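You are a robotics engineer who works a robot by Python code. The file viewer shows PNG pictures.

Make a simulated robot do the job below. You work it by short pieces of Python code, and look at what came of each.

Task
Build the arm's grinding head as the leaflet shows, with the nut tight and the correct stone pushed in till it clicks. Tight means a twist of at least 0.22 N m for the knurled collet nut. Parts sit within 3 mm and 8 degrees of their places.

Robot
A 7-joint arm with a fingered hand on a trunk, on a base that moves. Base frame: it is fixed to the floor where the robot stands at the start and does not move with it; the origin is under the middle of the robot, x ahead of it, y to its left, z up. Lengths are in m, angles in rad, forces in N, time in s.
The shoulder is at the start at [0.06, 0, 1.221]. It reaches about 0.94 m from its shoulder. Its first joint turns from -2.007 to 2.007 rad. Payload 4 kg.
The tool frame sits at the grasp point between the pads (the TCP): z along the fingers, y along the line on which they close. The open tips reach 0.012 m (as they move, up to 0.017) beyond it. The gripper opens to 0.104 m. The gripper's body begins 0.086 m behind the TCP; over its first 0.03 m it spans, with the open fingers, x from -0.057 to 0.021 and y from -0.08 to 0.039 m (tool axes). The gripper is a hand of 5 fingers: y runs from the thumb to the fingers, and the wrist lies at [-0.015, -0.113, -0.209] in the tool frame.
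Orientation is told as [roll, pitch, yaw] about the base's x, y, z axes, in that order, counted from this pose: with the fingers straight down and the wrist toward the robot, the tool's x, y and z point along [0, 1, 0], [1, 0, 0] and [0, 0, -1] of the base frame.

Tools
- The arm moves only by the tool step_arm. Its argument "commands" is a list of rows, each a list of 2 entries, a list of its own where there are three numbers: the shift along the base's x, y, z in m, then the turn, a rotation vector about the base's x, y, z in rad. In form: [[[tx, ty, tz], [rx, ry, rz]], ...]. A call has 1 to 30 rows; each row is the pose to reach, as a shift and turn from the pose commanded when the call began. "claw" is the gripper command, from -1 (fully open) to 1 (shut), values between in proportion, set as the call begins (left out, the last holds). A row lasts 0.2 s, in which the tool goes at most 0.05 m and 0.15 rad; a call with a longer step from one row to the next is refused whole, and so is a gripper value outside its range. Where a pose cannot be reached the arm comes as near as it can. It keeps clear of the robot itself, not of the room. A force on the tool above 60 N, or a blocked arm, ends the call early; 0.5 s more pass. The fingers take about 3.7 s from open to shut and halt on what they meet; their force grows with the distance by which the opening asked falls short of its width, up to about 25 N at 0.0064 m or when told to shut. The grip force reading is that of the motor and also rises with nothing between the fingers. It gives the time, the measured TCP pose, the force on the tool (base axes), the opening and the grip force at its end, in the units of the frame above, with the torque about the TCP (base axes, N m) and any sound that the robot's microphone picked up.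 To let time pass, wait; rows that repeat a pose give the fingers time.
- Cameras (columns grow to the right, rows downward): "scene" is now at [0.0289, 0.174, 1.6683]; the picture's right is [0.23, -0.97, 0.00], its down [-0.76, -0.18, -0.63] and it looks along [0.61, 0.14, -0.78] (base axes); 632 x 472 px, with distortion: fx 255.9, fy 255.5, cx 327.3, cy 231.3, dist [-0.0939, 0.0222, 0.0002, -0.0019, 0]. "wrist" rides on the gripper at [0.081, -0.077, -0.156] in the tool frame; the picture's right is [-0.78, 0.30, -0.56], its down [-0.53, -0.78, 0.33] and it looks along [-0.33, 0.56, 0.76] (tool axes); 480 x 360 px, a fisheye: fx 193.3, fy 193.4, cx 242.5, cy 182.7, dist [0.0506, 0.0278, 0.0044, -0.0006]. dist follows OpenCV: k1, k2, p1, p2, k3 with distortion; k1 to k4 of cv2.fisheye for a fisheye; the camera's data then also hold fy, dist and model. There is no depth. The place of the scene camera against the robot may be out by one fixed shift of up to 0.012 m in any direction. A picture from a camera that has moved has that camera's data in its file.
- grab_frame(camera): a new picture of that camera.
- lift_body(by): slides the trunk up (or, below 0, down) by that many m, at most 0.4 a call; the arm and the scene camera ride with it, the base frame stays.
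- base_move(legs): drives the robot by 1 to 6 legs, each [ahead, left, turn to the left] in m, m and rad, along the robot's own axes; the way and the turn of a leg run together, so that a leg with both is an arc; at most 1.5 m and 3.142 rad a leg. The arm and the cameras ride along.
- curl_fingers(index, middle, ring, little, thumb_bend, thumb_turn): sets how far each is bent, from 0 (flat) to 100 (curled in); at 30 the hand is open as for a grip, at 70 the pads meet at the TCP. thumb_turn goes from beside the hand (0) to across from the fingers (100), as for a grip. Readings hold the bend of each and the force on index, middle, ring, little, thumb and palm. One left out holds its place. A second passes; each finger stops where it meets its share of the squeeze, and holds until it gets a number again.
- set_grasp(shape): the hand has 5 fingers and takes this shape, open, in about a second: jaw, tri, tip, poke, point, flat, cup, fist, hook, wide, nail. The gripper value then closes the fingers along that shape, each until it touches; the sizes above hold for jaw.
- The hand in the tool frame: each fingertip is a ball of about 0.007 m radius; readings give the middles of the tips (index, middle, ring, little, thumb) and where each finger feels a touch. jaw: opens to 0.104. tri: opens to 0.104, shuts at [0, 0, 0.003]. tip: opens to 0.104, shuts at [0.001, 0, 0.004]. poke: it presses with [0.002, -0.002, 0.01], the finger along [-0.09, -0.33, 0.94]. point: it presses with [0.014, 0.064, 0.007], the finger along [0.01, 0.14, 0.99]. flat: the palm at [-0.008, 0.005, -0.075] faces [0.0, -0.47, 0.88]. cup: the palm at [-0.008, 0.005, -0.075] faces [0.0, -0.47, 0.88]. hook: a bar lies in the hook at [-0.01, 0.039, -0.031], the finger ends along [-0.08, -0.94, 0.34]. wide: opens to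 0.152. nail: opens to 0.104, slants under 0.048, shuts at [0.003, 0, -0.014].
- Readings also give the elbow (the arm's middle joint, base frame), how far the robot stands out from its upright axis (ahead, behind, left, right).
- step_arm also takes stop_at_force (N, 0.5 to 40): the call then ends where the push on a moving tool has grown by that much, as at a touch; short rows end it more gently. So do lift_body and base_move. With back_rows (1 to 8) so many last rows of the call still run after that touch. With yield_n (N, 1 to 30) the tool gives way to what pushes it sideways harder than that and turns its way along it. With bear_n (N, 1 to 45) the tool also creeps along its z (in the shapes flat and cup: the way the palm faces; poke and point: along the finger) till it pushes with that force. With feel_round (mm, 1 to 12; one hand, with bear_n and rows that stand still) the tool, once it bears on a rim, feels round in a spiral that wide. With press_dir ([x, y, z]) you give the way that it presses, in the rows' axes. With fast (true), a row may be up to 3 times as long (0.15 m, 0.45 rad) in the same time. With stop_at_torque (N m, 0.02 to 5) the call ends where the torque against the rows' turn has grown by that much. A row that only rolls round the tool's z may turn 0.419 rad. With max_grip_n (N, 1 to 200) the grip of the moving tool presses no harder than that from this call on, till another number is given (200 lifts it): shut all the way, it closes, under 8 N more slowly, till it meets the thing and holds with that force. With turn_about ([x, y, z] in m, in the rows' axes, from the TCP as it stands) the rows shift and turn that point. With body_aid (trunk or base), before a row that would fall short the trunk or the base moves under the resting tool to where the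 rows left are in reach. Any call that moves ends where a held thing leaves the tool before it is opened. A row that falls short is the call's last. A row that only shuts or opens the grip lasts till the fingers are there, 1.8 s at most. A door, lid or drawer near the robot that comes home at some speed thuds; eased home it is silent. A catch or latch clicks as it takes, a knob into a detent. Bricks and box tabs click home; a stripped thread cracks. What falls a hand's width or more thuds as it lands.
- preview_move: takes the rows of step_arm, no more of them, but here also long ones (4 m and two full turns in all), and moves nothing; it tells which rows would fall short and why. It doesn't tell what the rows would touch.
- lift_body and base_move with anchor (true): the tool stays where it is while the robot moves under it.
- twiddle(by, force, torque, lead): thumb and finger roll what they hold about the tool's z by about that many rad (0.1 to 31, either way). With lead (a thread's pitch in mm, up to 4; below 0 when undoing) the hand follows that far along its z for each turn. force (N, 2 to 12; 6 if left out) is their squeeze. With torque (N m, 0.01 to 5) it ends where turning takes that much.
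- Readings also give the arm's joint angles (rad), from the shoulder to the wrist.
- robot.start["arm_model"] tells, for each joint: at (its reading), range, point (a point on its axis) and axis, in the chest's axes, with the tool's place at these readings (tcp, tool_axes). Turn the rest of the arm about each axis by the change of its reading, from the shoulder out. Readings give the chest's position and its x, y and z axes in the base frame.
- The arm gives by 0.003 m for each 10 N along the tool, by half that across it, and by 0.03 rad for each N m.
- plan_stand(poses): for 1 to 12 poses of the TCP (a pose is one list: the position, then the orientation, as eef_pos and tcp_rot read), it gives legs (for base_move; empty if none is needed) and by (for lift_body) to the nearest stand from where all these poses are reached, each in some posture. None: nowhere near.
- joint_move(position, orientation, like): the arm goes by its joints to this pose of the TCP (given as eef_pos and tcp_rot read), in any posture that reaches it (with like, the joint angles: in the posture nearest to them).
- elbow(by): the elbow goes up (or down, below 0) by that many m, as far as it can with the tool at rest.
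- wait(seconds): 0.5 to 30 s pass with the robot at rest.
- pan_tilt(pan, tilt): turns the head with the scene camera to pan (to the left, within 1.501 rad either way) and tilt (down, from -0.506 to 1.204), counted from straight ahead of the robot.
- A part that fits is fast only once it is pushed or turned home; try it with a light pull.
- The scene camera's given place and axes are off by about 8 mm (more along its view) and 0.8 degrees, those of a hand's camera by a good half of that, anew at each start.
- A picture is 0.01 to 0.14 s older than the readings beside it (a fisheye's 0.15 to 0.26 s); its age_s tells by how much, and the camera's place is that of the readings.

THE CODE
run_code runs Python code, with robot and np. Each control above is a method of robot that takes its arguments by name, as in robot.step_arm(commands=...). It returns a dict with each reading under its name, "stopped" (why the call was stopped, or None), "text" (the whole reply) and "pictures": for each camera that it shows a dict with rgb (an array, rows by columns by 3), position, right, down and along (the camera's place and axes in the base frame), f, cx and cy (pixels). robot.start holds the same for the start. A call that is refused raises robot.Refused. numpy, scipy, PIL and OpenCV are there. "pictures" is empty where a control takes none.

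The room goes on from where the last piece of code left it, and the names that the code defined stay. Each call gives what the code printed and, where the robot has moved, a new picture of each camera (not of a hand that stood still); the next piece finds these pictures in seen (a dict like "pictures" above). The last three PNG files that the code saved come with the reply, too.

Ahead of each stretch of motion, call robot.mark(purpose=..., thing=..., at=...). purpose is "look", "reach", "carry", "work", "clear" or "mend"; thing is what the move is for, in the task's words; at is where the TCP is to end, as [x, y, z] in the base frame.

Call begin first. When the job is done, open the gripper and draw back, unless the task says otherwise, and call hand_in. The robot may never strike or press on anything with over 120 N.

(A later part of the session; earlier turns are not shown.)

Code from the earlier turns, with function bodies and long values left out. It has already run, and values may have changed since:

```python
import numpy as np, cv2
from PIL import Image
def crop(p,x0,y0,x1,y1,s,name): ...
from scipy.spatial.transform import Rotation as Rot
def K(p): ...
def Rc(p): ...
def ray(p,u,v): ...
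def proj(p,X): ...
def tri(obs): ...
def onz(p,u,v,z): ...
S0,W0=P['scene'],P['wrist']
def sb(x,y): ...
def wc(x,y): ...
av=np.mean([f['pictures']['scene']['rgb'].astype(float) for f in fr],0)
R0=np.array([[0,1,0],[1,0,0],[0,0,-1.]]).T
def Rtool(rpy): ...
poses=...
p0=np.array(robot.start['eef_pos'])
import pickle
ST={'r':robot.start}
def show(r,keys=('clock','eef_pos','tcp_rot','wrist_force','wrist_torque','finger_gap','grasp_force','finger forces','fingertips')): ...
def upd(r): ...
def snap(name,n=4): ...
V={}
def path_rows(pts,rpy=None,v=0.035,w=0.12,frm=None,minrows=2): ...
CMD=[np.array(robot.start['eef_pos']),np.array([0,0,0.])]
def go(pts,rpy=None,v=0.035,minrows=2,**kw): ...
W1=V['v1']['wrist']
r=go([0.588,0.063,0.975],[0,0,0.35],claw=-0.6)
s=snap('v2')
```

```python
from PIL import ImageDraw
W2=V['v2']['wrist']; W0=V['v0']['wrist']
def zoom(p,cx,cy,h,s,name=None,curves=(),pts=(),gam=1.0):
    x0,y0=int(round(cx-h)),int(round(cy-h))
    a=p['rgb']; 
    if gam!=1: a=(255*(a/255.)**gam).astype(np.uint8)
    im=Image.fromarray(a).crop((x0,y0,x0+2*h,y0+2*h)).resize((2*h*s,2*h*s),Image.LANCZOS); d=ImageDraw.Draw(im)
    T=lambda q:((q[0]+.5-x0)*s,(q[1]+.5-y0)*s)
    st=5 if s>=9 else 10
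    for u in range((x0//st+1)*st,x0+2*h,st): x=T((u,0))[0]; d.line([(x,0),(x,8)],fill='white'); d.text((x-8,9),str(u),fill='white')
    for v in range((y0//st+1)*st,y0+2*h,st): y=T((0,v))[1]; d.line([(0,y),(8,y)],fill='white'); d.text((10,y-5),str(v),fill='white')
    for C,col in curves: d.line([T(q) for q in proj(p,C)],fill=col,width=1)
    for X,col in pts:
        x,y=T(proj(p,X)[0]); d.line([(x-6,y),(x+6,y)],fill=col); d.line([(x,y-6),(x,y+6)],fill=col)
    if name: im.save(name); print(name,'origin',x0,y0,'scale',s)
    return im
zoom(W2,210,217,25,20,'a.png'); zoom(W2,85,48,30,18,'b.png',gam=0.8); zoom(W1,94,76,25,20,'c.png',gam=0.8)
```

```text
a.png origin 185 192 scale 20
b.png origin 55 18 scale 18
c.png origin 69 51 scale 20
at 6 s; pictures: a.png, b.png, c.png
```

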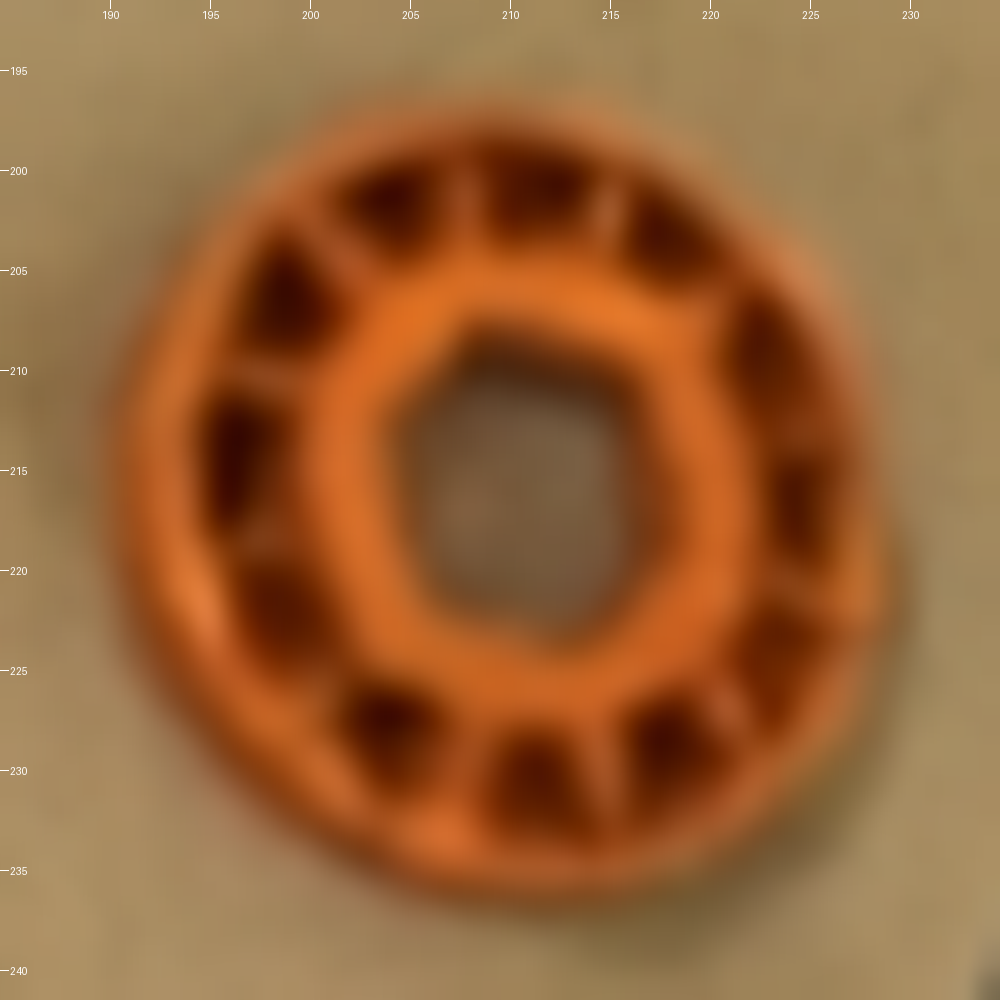

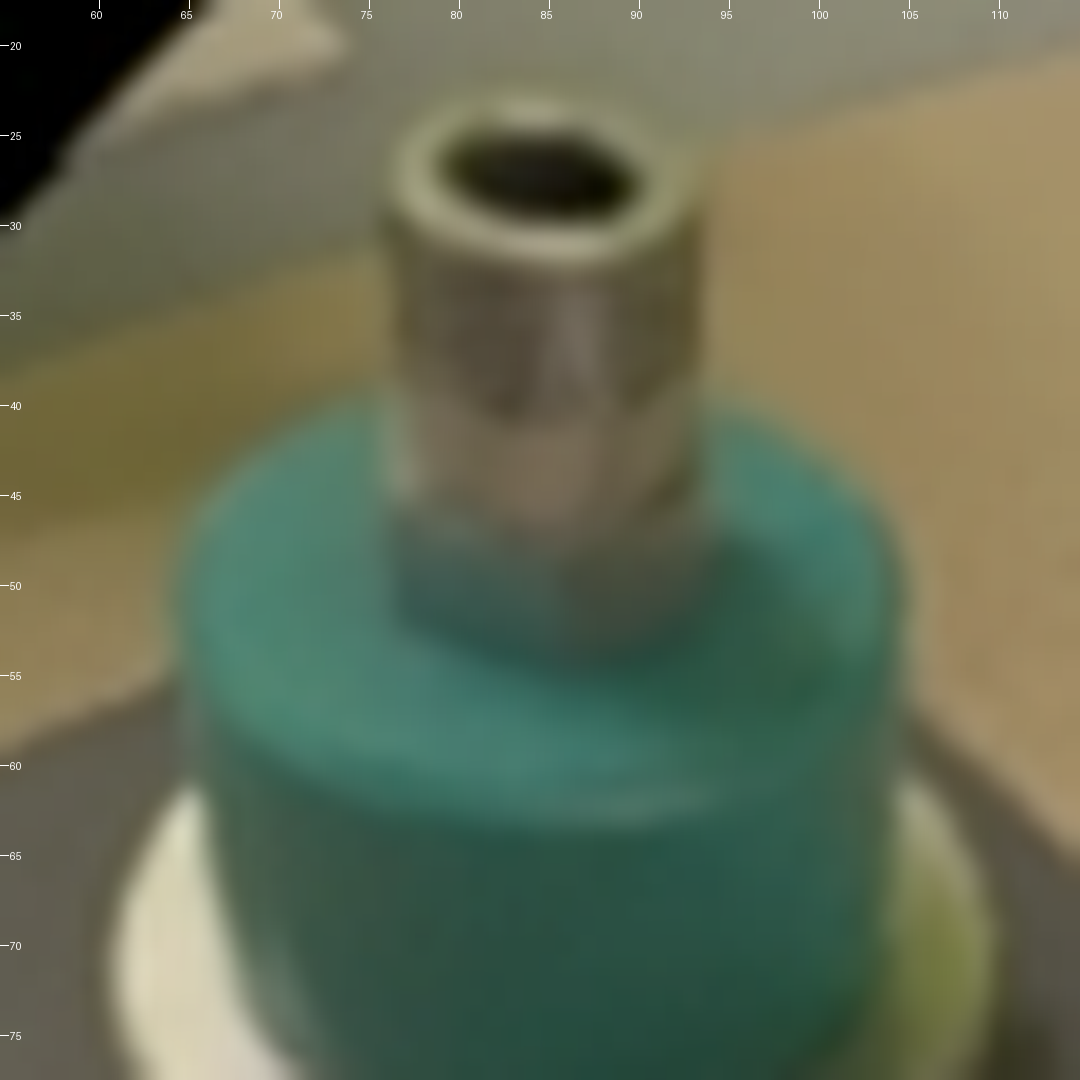

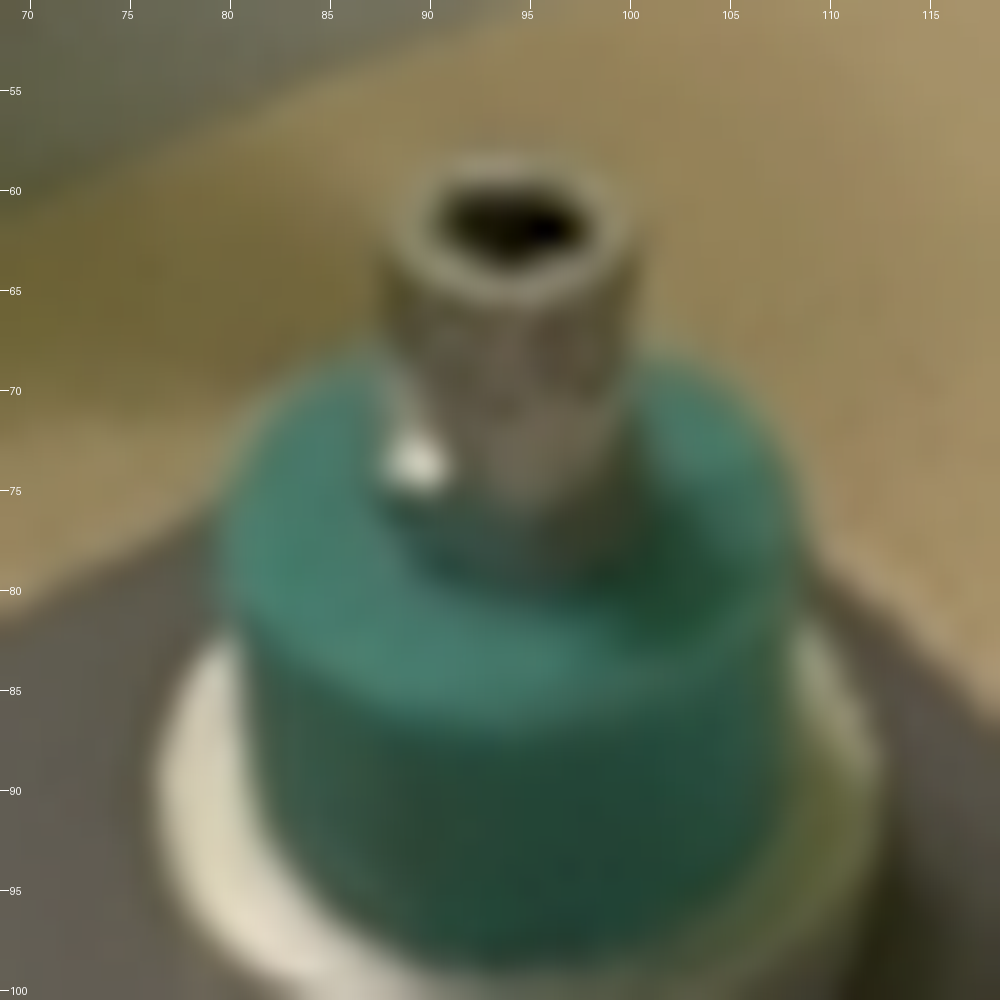

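```python
for n in V:
    r=V[n]['r']; p=V[n]['wrist']; Rt=Rtool(r['tcp_rot'])
    print(n,Rt.T@(p['position']-r['eef_pos']),Rot.from_matrix(Rt.T@Rc(p)).as_rotvec())
def cen(p,u,v,rad,kind):
    a=p['rgb'].astype(float)
    g={'b':a.mean(2),'d':-a.mean(2),'g':a[...,1]-a[...,0],'o':a[...,0]-a[...,2],'p':a[...,0]-a[...,1],'u':a[...,2]-a[...,0]}[kind]
    yy,xx=np.mgrid[:g.shape[0],:g.shape[1]]
    for it in range(5):
        m=(xx-u)**2+(yy-v)**2<=rad**2; lo,hi=np.percentile(g[m],15),g[m].max()
        w=np.clip((g-(lo+0.3*(hi-lo)))/(0.4*(hi-lo)),0,1)*m
        u,v=(w*xx).sum()/w.sum(),(w*yy).sum()/w.sum()
    return (round(u,2),round(v,2))
OB={}
def add(n,f,u,v,rad=None,kind=None,sig=0.3):
    q=cen(V[n]['wrist'],u,v,rad,kind) if rad else (u,v); OB[(n,f)]=(q,sig); print(n,f,(round(u,1),round(v,1)),q)
c0=lambda x,y:(x/5-.5,30+y/5-.5); c1=lambda x,y:(40+x/5-.5,30+y/5-.5); c2=lambda x,y:(40+x/5-.5,y/5-.5)
for n,c,d,k in [('v0',c0,dict(sp=(180,257),s1=(89,390),s2=(251,467),s3=(346,352),gr=(775,369),pk=(692,326),co=(514,424),FR=(661,864),BR=(918,320),BL=(353,49)),0.8),
 ('v1',c1,dict(sp=(272,160),s1=(108,297),s2=(272,462),s3=(439,353),gr=(965,542),pk=(879,457),co=(626,513),BR=(1106,523),BL=(555,16)),1),
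 ('v2',c2,dict(sp=(225,137),s1=(10,350),s2=(219,567),s3=(450,428),gr=(1122,689),pk=(1015,578),co=(702,642),BL=(592,64)),1.25)]:
    for f,xy in d.items():
        u,v=c(*xy)
        if f=='sp': add(n,f,u,v,sig=0.3)
        elif f[0]=='s': add(n,f,u,v,4.5*k,'b',0.2)
        elif f=='gr': add(n,f,u,v,10*k,'g',0.5)
        elif f=='pk': add(n,f,u,v,9*k,'p',0.5)
        elif f=='co': add(n,f,u,v,6*k,'o',0.5)
        else: add(n,f,u,v,sig=0.8)
add('v1','FR',437/2.5-.5,663/2.5-.5,sig=0.8); add('v2','FR',160+232/6-.5,140+1006/6-.5,sig=0.8)
for f in sorted({k[1] for k in OB}):
    print(f,*tri([(V[n]['wrist'],*OB[(n,g)][0]) for n,g in OB if g==f]))
```

```text
v0 [ 0.0803 -0.0786 -0.1547] [-0.6755  0.6725  2.5078]
v1 [ 0.0806 -0.0771 -0.1555] [-0.6731  0.6699  2.5083]
v2 [ 0.0794 -0.0805 -0.1557] [-0.6744  0.6691  2.5069]
v0 sp (35.5, 80.9) (35.5, 80.9)
v0 s1 (17.3, 107.5) (np.float64(16.27), np.float64(105.85))
v0 s2 (49.7, 122.9) (np.float64(49.83), np.float64(122.82))
v0 s3 (68.7, 99.9) (np.float64(71.89), np.float64(93.81))
v0 gr (154.5, 103.3) (np.float64(154.33), np.float64(103.78))
v0 pk (137.9, 94.7) (np.float64(138.02), np.float64(94.04))
v0 co (102.3, 114.3) (np.float64(102.43), np.float64(114.38))
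v0 FR (131.7, 202.3) (131.7, 202.3)
v0 BR (183.1, 93.5) (183.1, 93.5)
v0 BL (70.1, 39.3) (70.1, 39.3)
v1 sp (93.9, 61.5) (93.9, 61.5)
v1 s1 (61.1, 88.9) (np.float64(58.7), np.float64(85.85))
v1 s2 (93.9, 121.9) (np.float64(93.81), np.float64(121.72))
v1 s3 (127.3, 100.1) (np.float64(132.34), np.float64(94.33))
v1 gr (232.5, 137.9) (np.float64(232.37), np.float64(138.21))
v1 pk (215.3, 120.9) (np.float64(215.79), np.float64(119.77))
v1 co (164.7, 132.1) (np.float64(164.74), np.float64(132.18))
v1 BR (260.7, 134.1) (260.7, 134.1)
v1 BL (150.5, 32.7) (150.5, 32.7)
v2 sp (84.5, 26.9) (84.5, 26.9)
v2 s1 (41.5, 69.5) (np.float64(38.95), np.float64(66.04))
v2 s2 (83.3, 112.9) (np.float64(83.25), np.float64(112.64))
v2 s3 (129.5, 85.1) (np.float64(136.07), np.float64(78.28))
v2 gr (263.9, 137.3) (np.float64(263.77), np.float64(137.46))
v2 pk (242.5, 115.1) (np.float64(243.81), np.float64(113.56))
v2 co (179.9, 127.9) (np.float64(180.15), np.float64(127.65))
v2 BL (157.9, 12.3) (157.9, 12.3)
v1 FR (174.3, 264.7) (174.3, 264.7)
v2 FR (198.2, 307.2) (198.16666666666666, 307.16666666666663)
BL [0.8326 0.5262 0.8765] [0.003, 0.0023, 0.0012]
BR [0.8999 0.074  0.8911] [0.0027, 0.0027]
FR [ 0.504  -0.0032  0.8848] [0.0006, 0.0018, 0.0013]
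co [0.6426 0.1914 0.9134] [0.0016, 0.0014, 0.0017]
gr [0.7627 0.1057 0.9227] [0.0019, 0.002, 0.0017]
pk [0.7539 0.1595 0.9281] [0.002, 0.002, 0.0016]
s1 [0.5278 0.3916 0.899 ] [0.0023, 0.001, 0.0021]
s2 [0.5462 0.2817 0.9016] [0.0022, 0.0008, 0.0016]
s3 [0.6653 0.3323 0.8683] [0.0026, 0.0025, 0.0006]
sp [0.5824 0.3528 0.9687] [0.0006, 0.0011, 0.0008]
at 6 s; pictures: none, as the robot has not moved
```

```python
from scipy.optimize import least_squares
for n,f,u,v in [('v0','s1',17.3,107.5),('v0','s3',68.7,99.9),('v1','s1',61.1,88.9),('v1','s3',127.3,100.1),('v2','s1',41.7,69.5),('v2','s3',129.5,85.1)]:
    OB[(n,f)]=((u,v),0.35)
CT=np.array([0.081,-0.077,-0.156]); RCT=Rot.from_rotvec([-0.6743,0.6705,2.5077]).as_matrix()
def toolpose(p):
    Rt=Rc(p)@RCT.T; return p['position']-Rt@CT,Rt
MX=np.zeros(6)
def cor(p,x=None):
    x=MX if x is None else x
    t,Rt=toolpose(p); R=Rc(p)@Rot.from_rotvec(x[3:6]).as_matrix()
    q=dict(p); q['position']=p['position']+Rt@x[:3]; q['right'],q['down'],q['along']=R.T; q['t']=t;q['Rt']=Rt; return q
TOB=[]  # (view, tool point, pixel, sigma)
def BA(jit=(0.0003,0.0006),verbose=True):
    global MX,PT
    fs=sorted({f for f in {k[1] for k in OB} if sum(k[1]==f for k in OB)>1}); vs=sorted({k[0] for k in OB})
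    X0=[tri([(V[n]['wrist'],*OB[(n,g)][0]) for n,g in OB if g==f])[0] for f in fs]
    def res(x):
        X=x[6:6+3*len(fs)].reshape(-1,3); J=x[6+3*len(fs):].reshape(-1,6); o=[]
        C={n:cor(V[n]['wrist'],x[:6]+J[i]) for i,n in enumerate(vs)}
        for (n,f),(q,s) in OB.items():
            if f in fs: o+=list((proj(C[n],X[fs.index(f)])[0]-q)/s)
        for n,tp,q,s in TOB:
            c=cor(V[n]['wrist'],x[:6]); o+=list((proj(c,c['t']+c['Rt']@np.array(tp))[0]-q)/s)
        return np.r_[o,x[:3]/0.003,x[3:6]/0.006,(J[:,:3]/jit[0]).ravel(),(J[:,3:]/jit[1]).ravel()]
    so=least_squares(res,np.r_[np.zeros(6),np.ravel(X0),np.zeros(6*len(vs))],x_scale=0.001,loss='soft_l1',f_scale=2)
    sd=np.sqrt(np.diag(np.linalg.inv(so.jac.T@so.jac)))
    MX=so.x[:6].copy(); PT={f:so.x[6+3*i:9+3*i] for i,f in enumerate(fs)}
    print('cost',so.cost,'n',len(so.fun),'mount',MX,sd[:6])
    if verbose:
        for i,f in enumerate(fs): print(f,PT[f],sd[6+3*i:9+3*i])
    return so
so=BA()
c=cor(W2); ft=np.array(V['v2']['r']['fingertips'])
def ball(c,X,r=0.007):
    d=X-c['position']; d/=np.linalg.norm(d); a=np.cross(d,[0,0,1.]);a/=np.linalg.norm(a);b=np.cross(d,a); t=np.linspace(0,2*np.pi,40)
    return X+r*(np.outer(np.cos(t),a)+np.outer(np.sin(t),b))
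def circ(X,r,n=48,ph=0,R=np.eye(3)):
    t=np.linspace(0,2*np.pi,n+1)+ph; return np.array(X)+r*np.c_[np.cos(t),np.sin(t),0*t]@R.T
cv=[(ball(c,c['t']+c['Rt']@ft[i]),'yellow') for i in(0,1,4)]
zoom(c,255,185,25,18,'a.png',cv,gam=0.7); zoom(c,225,278,25,18,'b.png',cv,gam=0.7)
```

```text
cost 9.57612405368804 n 82 mount [-0.0001  0.0067 -0.     -0.0032  0.0013 -0.004 ] [0.0026 0.0036 0.003  0.005  0.0036 0.0043]
BL [0.8314 0.5182 0.8792] [0.0124 0.0145 0.0108]
BR [0.9153 0.0747 0.8807] [0.0162 0.0047 0.0132]
FR [ 0.5105 -0.0047  0.8783] [0.0037 0.0029 0.005 ]
co [0.6543 0.1956 0.9025] [0.0059 0.0041 0.0077]
gr [0.7725 0.1066 0.9179] [0.0056 0.0035 0.0048]
pk [0.7629 0.1609 0.9236] [0.0058 0.0036 0.005 ]
s1 [0.5349 0.3906 0.8899] [0.0034 0.0053 0.0053]
s2 [0.5534 0.2859 0.894 ] [0.0038 0.0054 0.0072]
s3 [0.6355 0.3018 0.8939] [0.0063 0.0075 0.0095]
sp [0.584  0.3444 0.9744] [0.0037 0.0041 0.0038]
a.png origin 230 160 scale 18
b.png origin 200 253 scale 18
at 6 s; pictures: a.png, b.png
```

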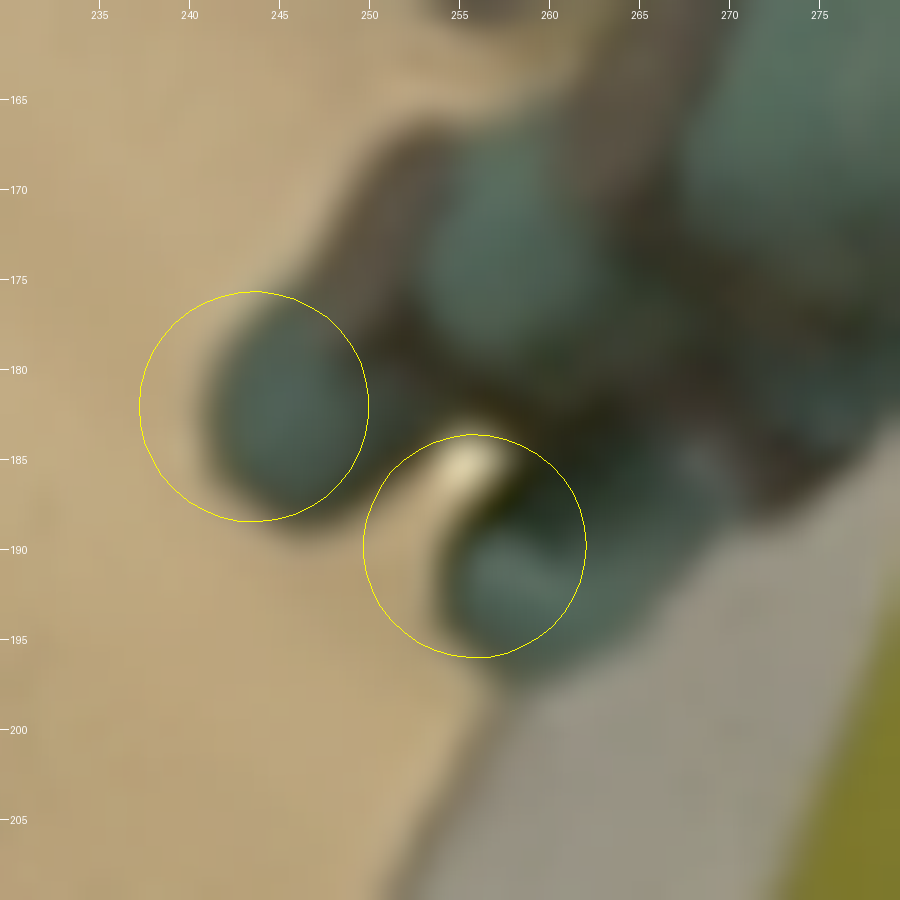

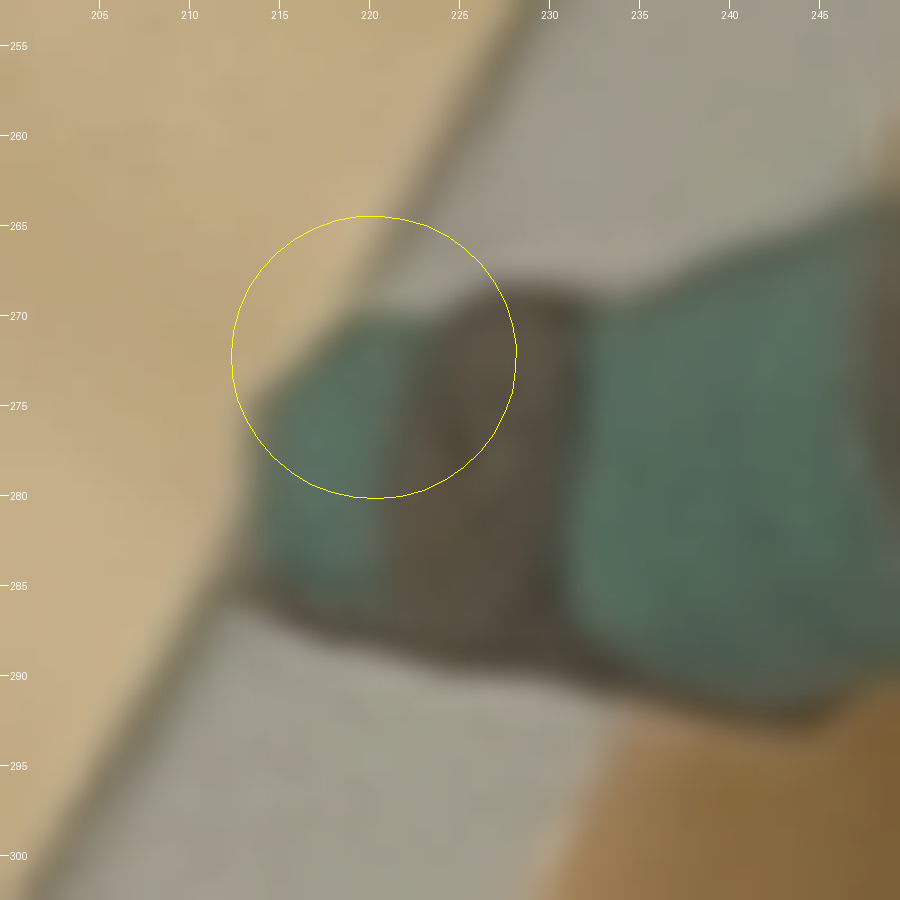

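```python
for n in V:
    t,Rt=toolpose(V[n]['wrist']); print(n,t,Rot.from_matrix(Rt@R0.T).as_euler('xyz'),V[n]['r']['eef_pos'],V[n]['scene']['position'],V[n]['scene']['along'])
S0=V['v0']['scene'];S2=V['v2']['scene']
zoom(S0,320,238,25,20,'a.png',gam=0.8); zoom(S0,365,220,35,15,'b.png',gam=0.8); zoom(S2,398,245,35,15,'c.png',gam=0.8)
```

```text
v0 [ 0.4629 -0.1242  1.2114] [ 0.0008 -0.0007 -0.0006] [0.4642, -0.1234, 1.2125] [0.0289 0.174  1.6683] [ 0.6102  0.1434 -0.7792]
v1 [0.5534 0.0179 1.0698] [-0.0022  0.0047  0.3469] [0.5535, 0.0183, 1.0704] [0.0299 0.1742 1.6683] [ 0.6097  0.1433 -0.7796]
v2 [0.5849 0.0607 0.9738] [-0.0036  0.005   0.3477] [0.5877, 0.0635, 0.9741] [0.0305 0.1743 1.6683] [ 0.6094  0.1433 -0.7798]
a.png origin 295 213 scale 20
b.png origin 330 185 scale 15
c.png origin 363 210 scale 15
at 6 s; pictures: a.png, b.png, c.png
```

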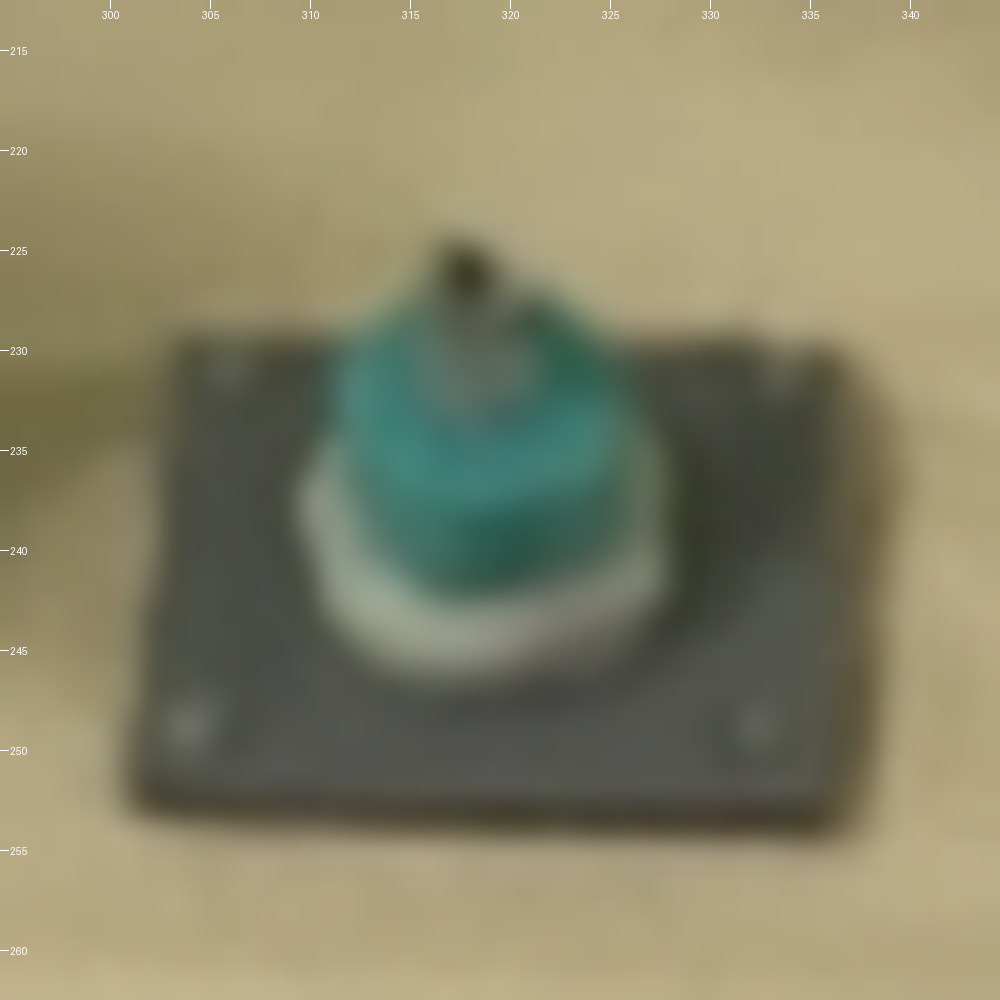

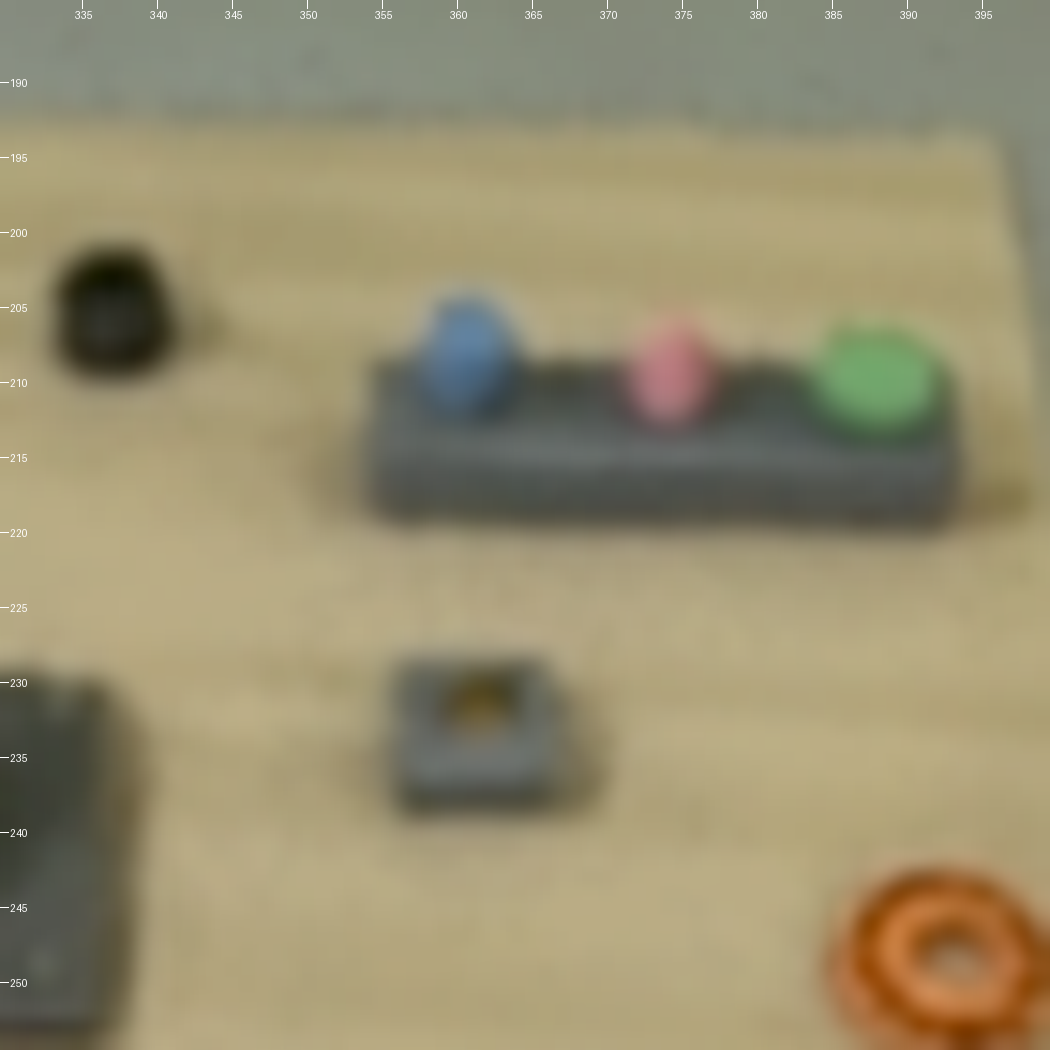

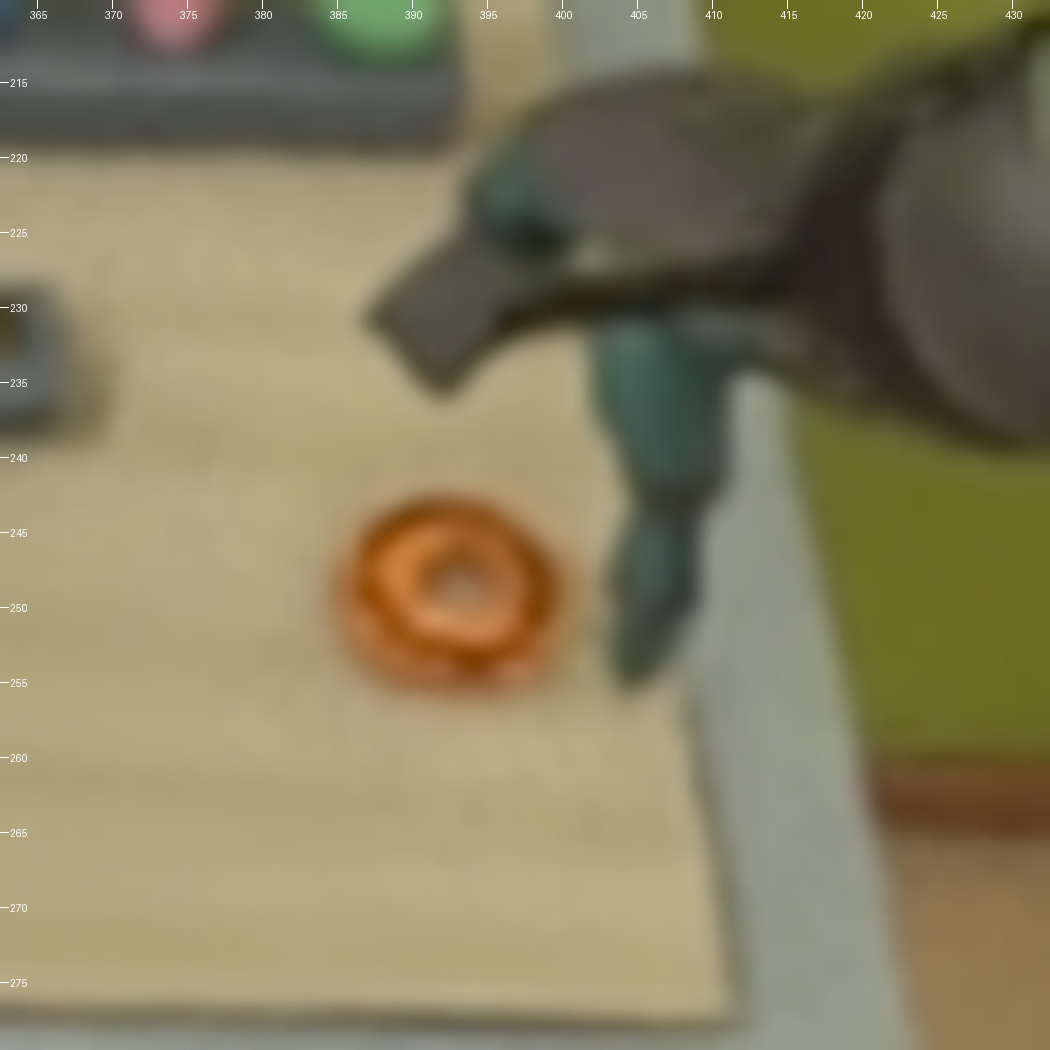

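```python
SOB={'sp':((317.8,226.1),.3),'s1':((303.8,248.6),.3),'s2':((332.3,248.7),.3),'s3':((333.4,231.0),.4),'gr':((387.9,209.7),.4),'pk':((374.2,209.0),.4),'co':((361.5,230.9),.4),'FR':((412,278),.6),'BR':((396,193.5),.6),'BL':((294.1,192.1),.6)}
STOB=[('v2',[0,-0.0494,0.0025],(404.8,253.3),0.7)]
TOB=[('v2',[0.0085,0.0478,0.0043],(246.8,182.3),1.2),('v2',[-0.0088,0.0484,0.0043],(259.7,191.0),1.2),('v2',[0,-0.0494,0.0025],(221.2,278.0),1.5)]
LEV=[('s1','s2'),('s2','s3'),('FR','BR'),('BR','BL')]
SX=np.zeros(6)
def cors(p,x=None):
    x=SX if x is None else x
    q=dict(p); q['position']=p['position']+x[:3]; q['right'],q['down'],q['along']=(Rc(p)@Rot.from_rotvec(x[3:]).as_matrix()).T; return q
JIT={}
def BA(jit=(0.0007,0.001),verbose=True):
    global MX,PT,SX,JIT
    fs=sorted({f for f in {k[1] for k in OB} if sum(k[1]==f for k in OB)>1}); vs=sorted({k[0] for k in OB})
    X0=[tri([(V[n]['wrist'],*OB[(n,g)][0]) for n,g in OB if g==f])[0] for f in fs]; nf=len(fs)
    def res(x):
        X=x[12:12+3*nf].reshape(-1,3); J=x[12+3*nf:].reshape(-1,6); o=[]
        for i,n in enumerate(vs):
            c=cor(V[n]['wrist'],x[:6]+J[i]); ks=[f for f in fs if (n,f) in OB]
            if not ks: continue
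            o+=list(((proj(c,X[[fs.index(f) for f in ks]])-np.array([OB[(n,f)][0] for f in ks]))/np.array([[OB[(n,f)][1]] for f in ks])).ravel())
        for n,tp,q,s in TOB:
            c=cor(V[n]['wrist'],x[:6]); o+=list((proj(c,c['t']+c['Rt']@np.array(tp))[0]-q)/s)
        cs=cors(S0,x[6:12]); ks=[f for f in fs if f in SOB]
        o+=list(((proj(cs,X[[fs.index(f) for f in ks]])-np.array([SOB[f][0] for f in ks]))/np.array([[SOB[f][1]] for f in ks])).ravel())
        for n,tp,q,s in STOB:
            t,Rt=toolpose(V[n]['wrist']); o+=list((proj(cors(V[n]['scene'],x[6:12]),t+Rt@np.array(tp))[0]-q)/s)
        for a,b in LEV: o.append((X[fs.index(a),2]-X[fs.index(b),2])/0.0004)
        return np.r_[o,x[:3]/0.003,x[3:6]/0.006,x[6:9]/0.008,x[9:12]/0.01,(J[:,:3]/jit[0]).ravel(),(J[:,3:]/jit[1]).ravel()]
    so=least_squares(res,np.r_[MX,SX,np.ravel(X0),np.zeros(6*len(vs))],x_scale=0.001,loss='soft_l1',f_scale=2,max_nfev=40)
    sd=np.sqrt(np.diag(np.linalg.inv(so.jac.T@so.jac)))
    MX=so.x[:6].copy(); SX=so.x[6:12].copy(); PT={f:so.x[12+3*i:15+3*i] for i,f in enumerate(fs)}; JIT=dict(zip(vs,so.x[12+3*nf:].reshape(-1,6)))
    print('cost',so.cost,'n',len(so.fun),'mount',MX,sd[:6],'scene',SX)
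    if verbose:
        for i,f in enumerate(fs): print(f,PT[f],sd[12+3*i:15+3*i])
        for n in vs: print(n,JIT[n])
    return so
def cam(n): return cor(V[n]['wrist'],MX+JIT.get(n,0))
MX=np.zeros(6)
so=BA()
print('hub top',tri([(cam('v2'),210.9,215.8),(cors(S0),392.7,247.9)]))
```

```text
cost 19.24300607649476 n 120 mount [ 0.0003  0.009   0.0041 -0.0005 -0.0015 -0.0044] [0.0014 0.0017 0.0023 0.0042 0.0032 0.0038] scene [ 0.0075  0.0023 -0.0104 -0.0028 -0.009   0.0044]
BL [0.8373 0.5277 0.8712] [0.0051 0.0046 0.004 ]
BR [0.9252 0.0784 0.8712] [0.0052 0.0025 0.004 ]
FR [ 0.5129 -0.0038  0.8712] [0.0021 0.0017 0.004 ]
co [0.6552 0.1974 0.9002] [0.0035 0.0019 0.0048]
gr [0.7754 0.1093 0.9132] [0.0044 0.0016 0.0044]
pk [0.7645 0.1636 0.9196] [0.0044 0.0017 0.0043]
s1 [0.5355 0.3899 0.8896] [0.0025 0.0027 0.0036]
s2 [0.5552 0.2886 0.8897] [0.0023 0.0019 0.0036]
s3 [0.6374 0.3045 0.8898] [0.0027 0.0021 0.0036]
sp [0.5858 0.3475 0.9703] [0.0026 0.0024 0.0031]
v0 [-0.0004 -0.0002 -0.0001 -0.0003  0.0003 -0.0001]
v1 [ 0.0005 -0.      0.0004  0.0001 -0.0002 -0.0003]
v2 [-0.0002  0.0004 -0.0005  0.0001 -0.      0.0003]
hub top (array([0.6084, 0.0737, 0.8921]), [0.0, 0.0])
at 6 s; pictures: none, as the robot has not moved
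```

```python
c=cam('v2')
for z in (0.886,0.892):
    H=np.array([onz(c,u,v,z) for u,v in [(208.2,207.3),(216,209.8),(218.6,218),(213.3,224.6),(205.7,222),(203.2,212.8)]]); m=H.mean(0)
    print(m,np.linalg.norm(H-m,axis=1),np.degrees(np.arctan2(*(H-m)[:,[1,0]].T))%60)
zt=0.888; m=onz(c,210.85,215.75,zt)
cv=[(circ(m,0.0116,6,np.radians(48)),'cyan'),(circ(m,0.0155),'cyan'),(circ(m-[0,0,0.002],0.0245),'yellow'),(circ(m-[0,0,0.012],0.0245),'white')]
zoom(c,210,217,25,20,'a.png',cv)
sp=PT['sp']
cv=[(circ(sp,0.0055),'cyan'),(circ(sp,0.009),'cyan'),(circ(sp-[0,0,0.034],0.0235),'yellow'),(circ(sp-[0,0,0.034],0.011,6,np.radians(10)),'red'),(circ(sp-[0,0,0.023],0.011,6,np.radians(10)),'red'),(circ(sp-[0,0,0.014],0.009),'cyan')]
zoom(c,85,48,30,18,'b.png',cv,gam=0.8)
```

```text
[0.6115 0.0728 0.886 ] [0.0123 0.0122 0.0122 0.0127 0.0122 0.012 ] [ 4.2195  3.7004  3.825   0.9169  4.7319 59.9002]
[0.6086 0.0738 0.892 ] [0.012  0.0119 0.0119 0.0124 0.0119 0.0117] [ 4.2195  3.7004  3.825   0.9169  4.7319 59.9002]
a.png origin 185 192 scale 20
b.png origin 55 18 scale 18
at 6 s; pictures: a.png, b.png
```

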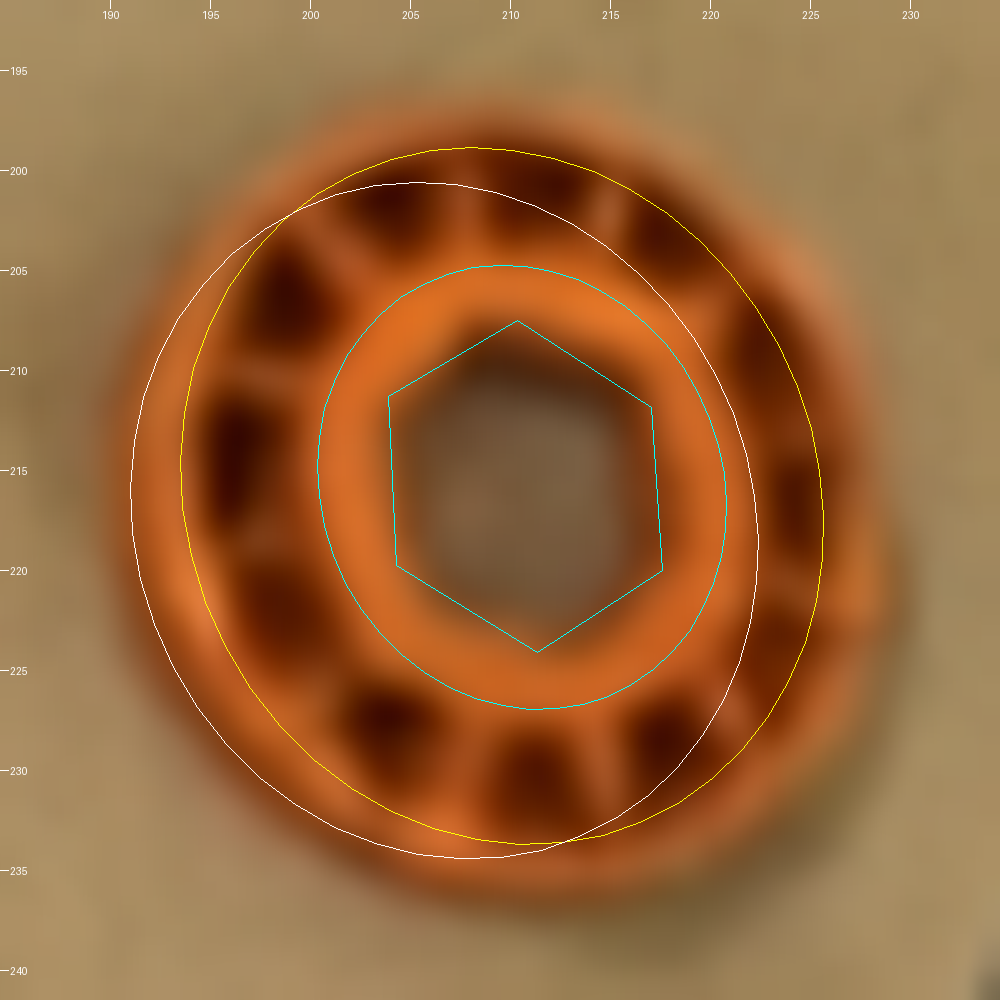

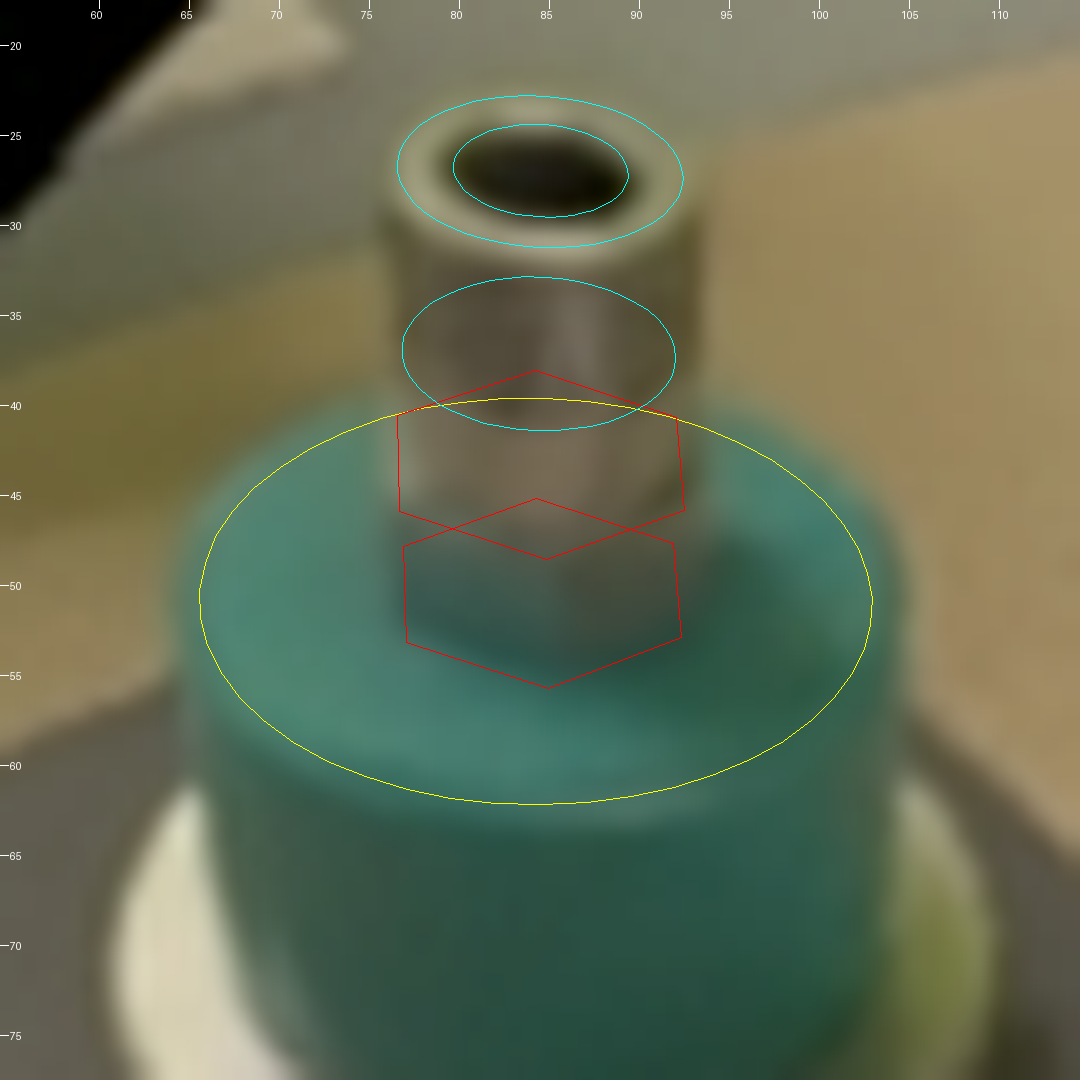

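```python
CMD[0]=CMD[0]+[-0.002,-0.0017,-0.0008]
robot.mark(purpose='reach',thing='orange fan ring',at=[0.609,0.074,0.89])
r=go([0.609,0.0735,0.912],[0,0,0.30],v=0.025); show(r)
s=snap('v3'); print(toolpose(s['wrist'])[0]); c=cam('v3')
u,v=proj(c,[0.609,0.0735,0.89])[0]
zoom(c,u,v,35,15,'a.png'); crop(s['wrist'],40,0,320,200,4.5,'b.png')
for f in PT: print(f,proj(c,PT[f]))
```

```text
clock: 7.0
eef_pos: [0.609, 0.0744, 0.913]
tcp_rot: [-0.002, 0.002, 0.298]
wrist_force: [0.1, 0.3, 0.5]
wrist_torque: [0.0, 0.02, -0.01]
finger_gap: 0.0855
grasp_force: 0.0
shape: tri
bend: [38.0, 38.0, 95.0, 96.0, 37.0, 98.0]
finger forces: [0.0, 0.0, 0.0, 0.0, 0.1, 0.1]
fingertips: [[0.0089, 0.0475, 0.0043], [-0.0087, 0.0484, 0.0043], [-0.0239, -0.0076, -0.055], [-0.0363, -0.0087, -0.0613], [-0.0002, -0.0494, 0.0025]]
joint angles: [0.246, 0.976, 0.398, 1.726, 0.548, -0.157, -0.984]
elbow: [0.342, -0.0695, 1.4179]
joints allow a turn about the tool's z of: [6.109, -3.142]
trunk travel left (down, up): [-0.801, 0.189]
robot x, y, heading: [-0.0017, -0.0016, -0.001]
stands out: [0.685, 0.276, 0.276, 0.276]
chest position: [0.0022, 0.0009, 1.2212]
chest axes: [[1.0, 0.0, -0.0018], [0.0, 1.0, -0.0005], [0.0018, 0.0005, 1.0]]
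head pan, tilt: [0.23, 0.892]
[0.6084 0.0736 0.9129]
a.png origin 194 194 scale 15
BL [[148.8629 -10.016 ]]
BR [[302.8133 122.9093]]
FR [[220.2602 342.7427]]
co [[183.5884 115.2522]]
gr [[283.5606 127.1061]]
pk [[259.5509  98.6018]]
s1 [[ 1.8456 48.3849]]
s2 [[54.1376 99.5287]]
s3 [[116.2921  64.5589]]
sp [[ 52.1137 -18.4776]]
at 7 s; pictures: scene, wrist, a.png, b.png
```

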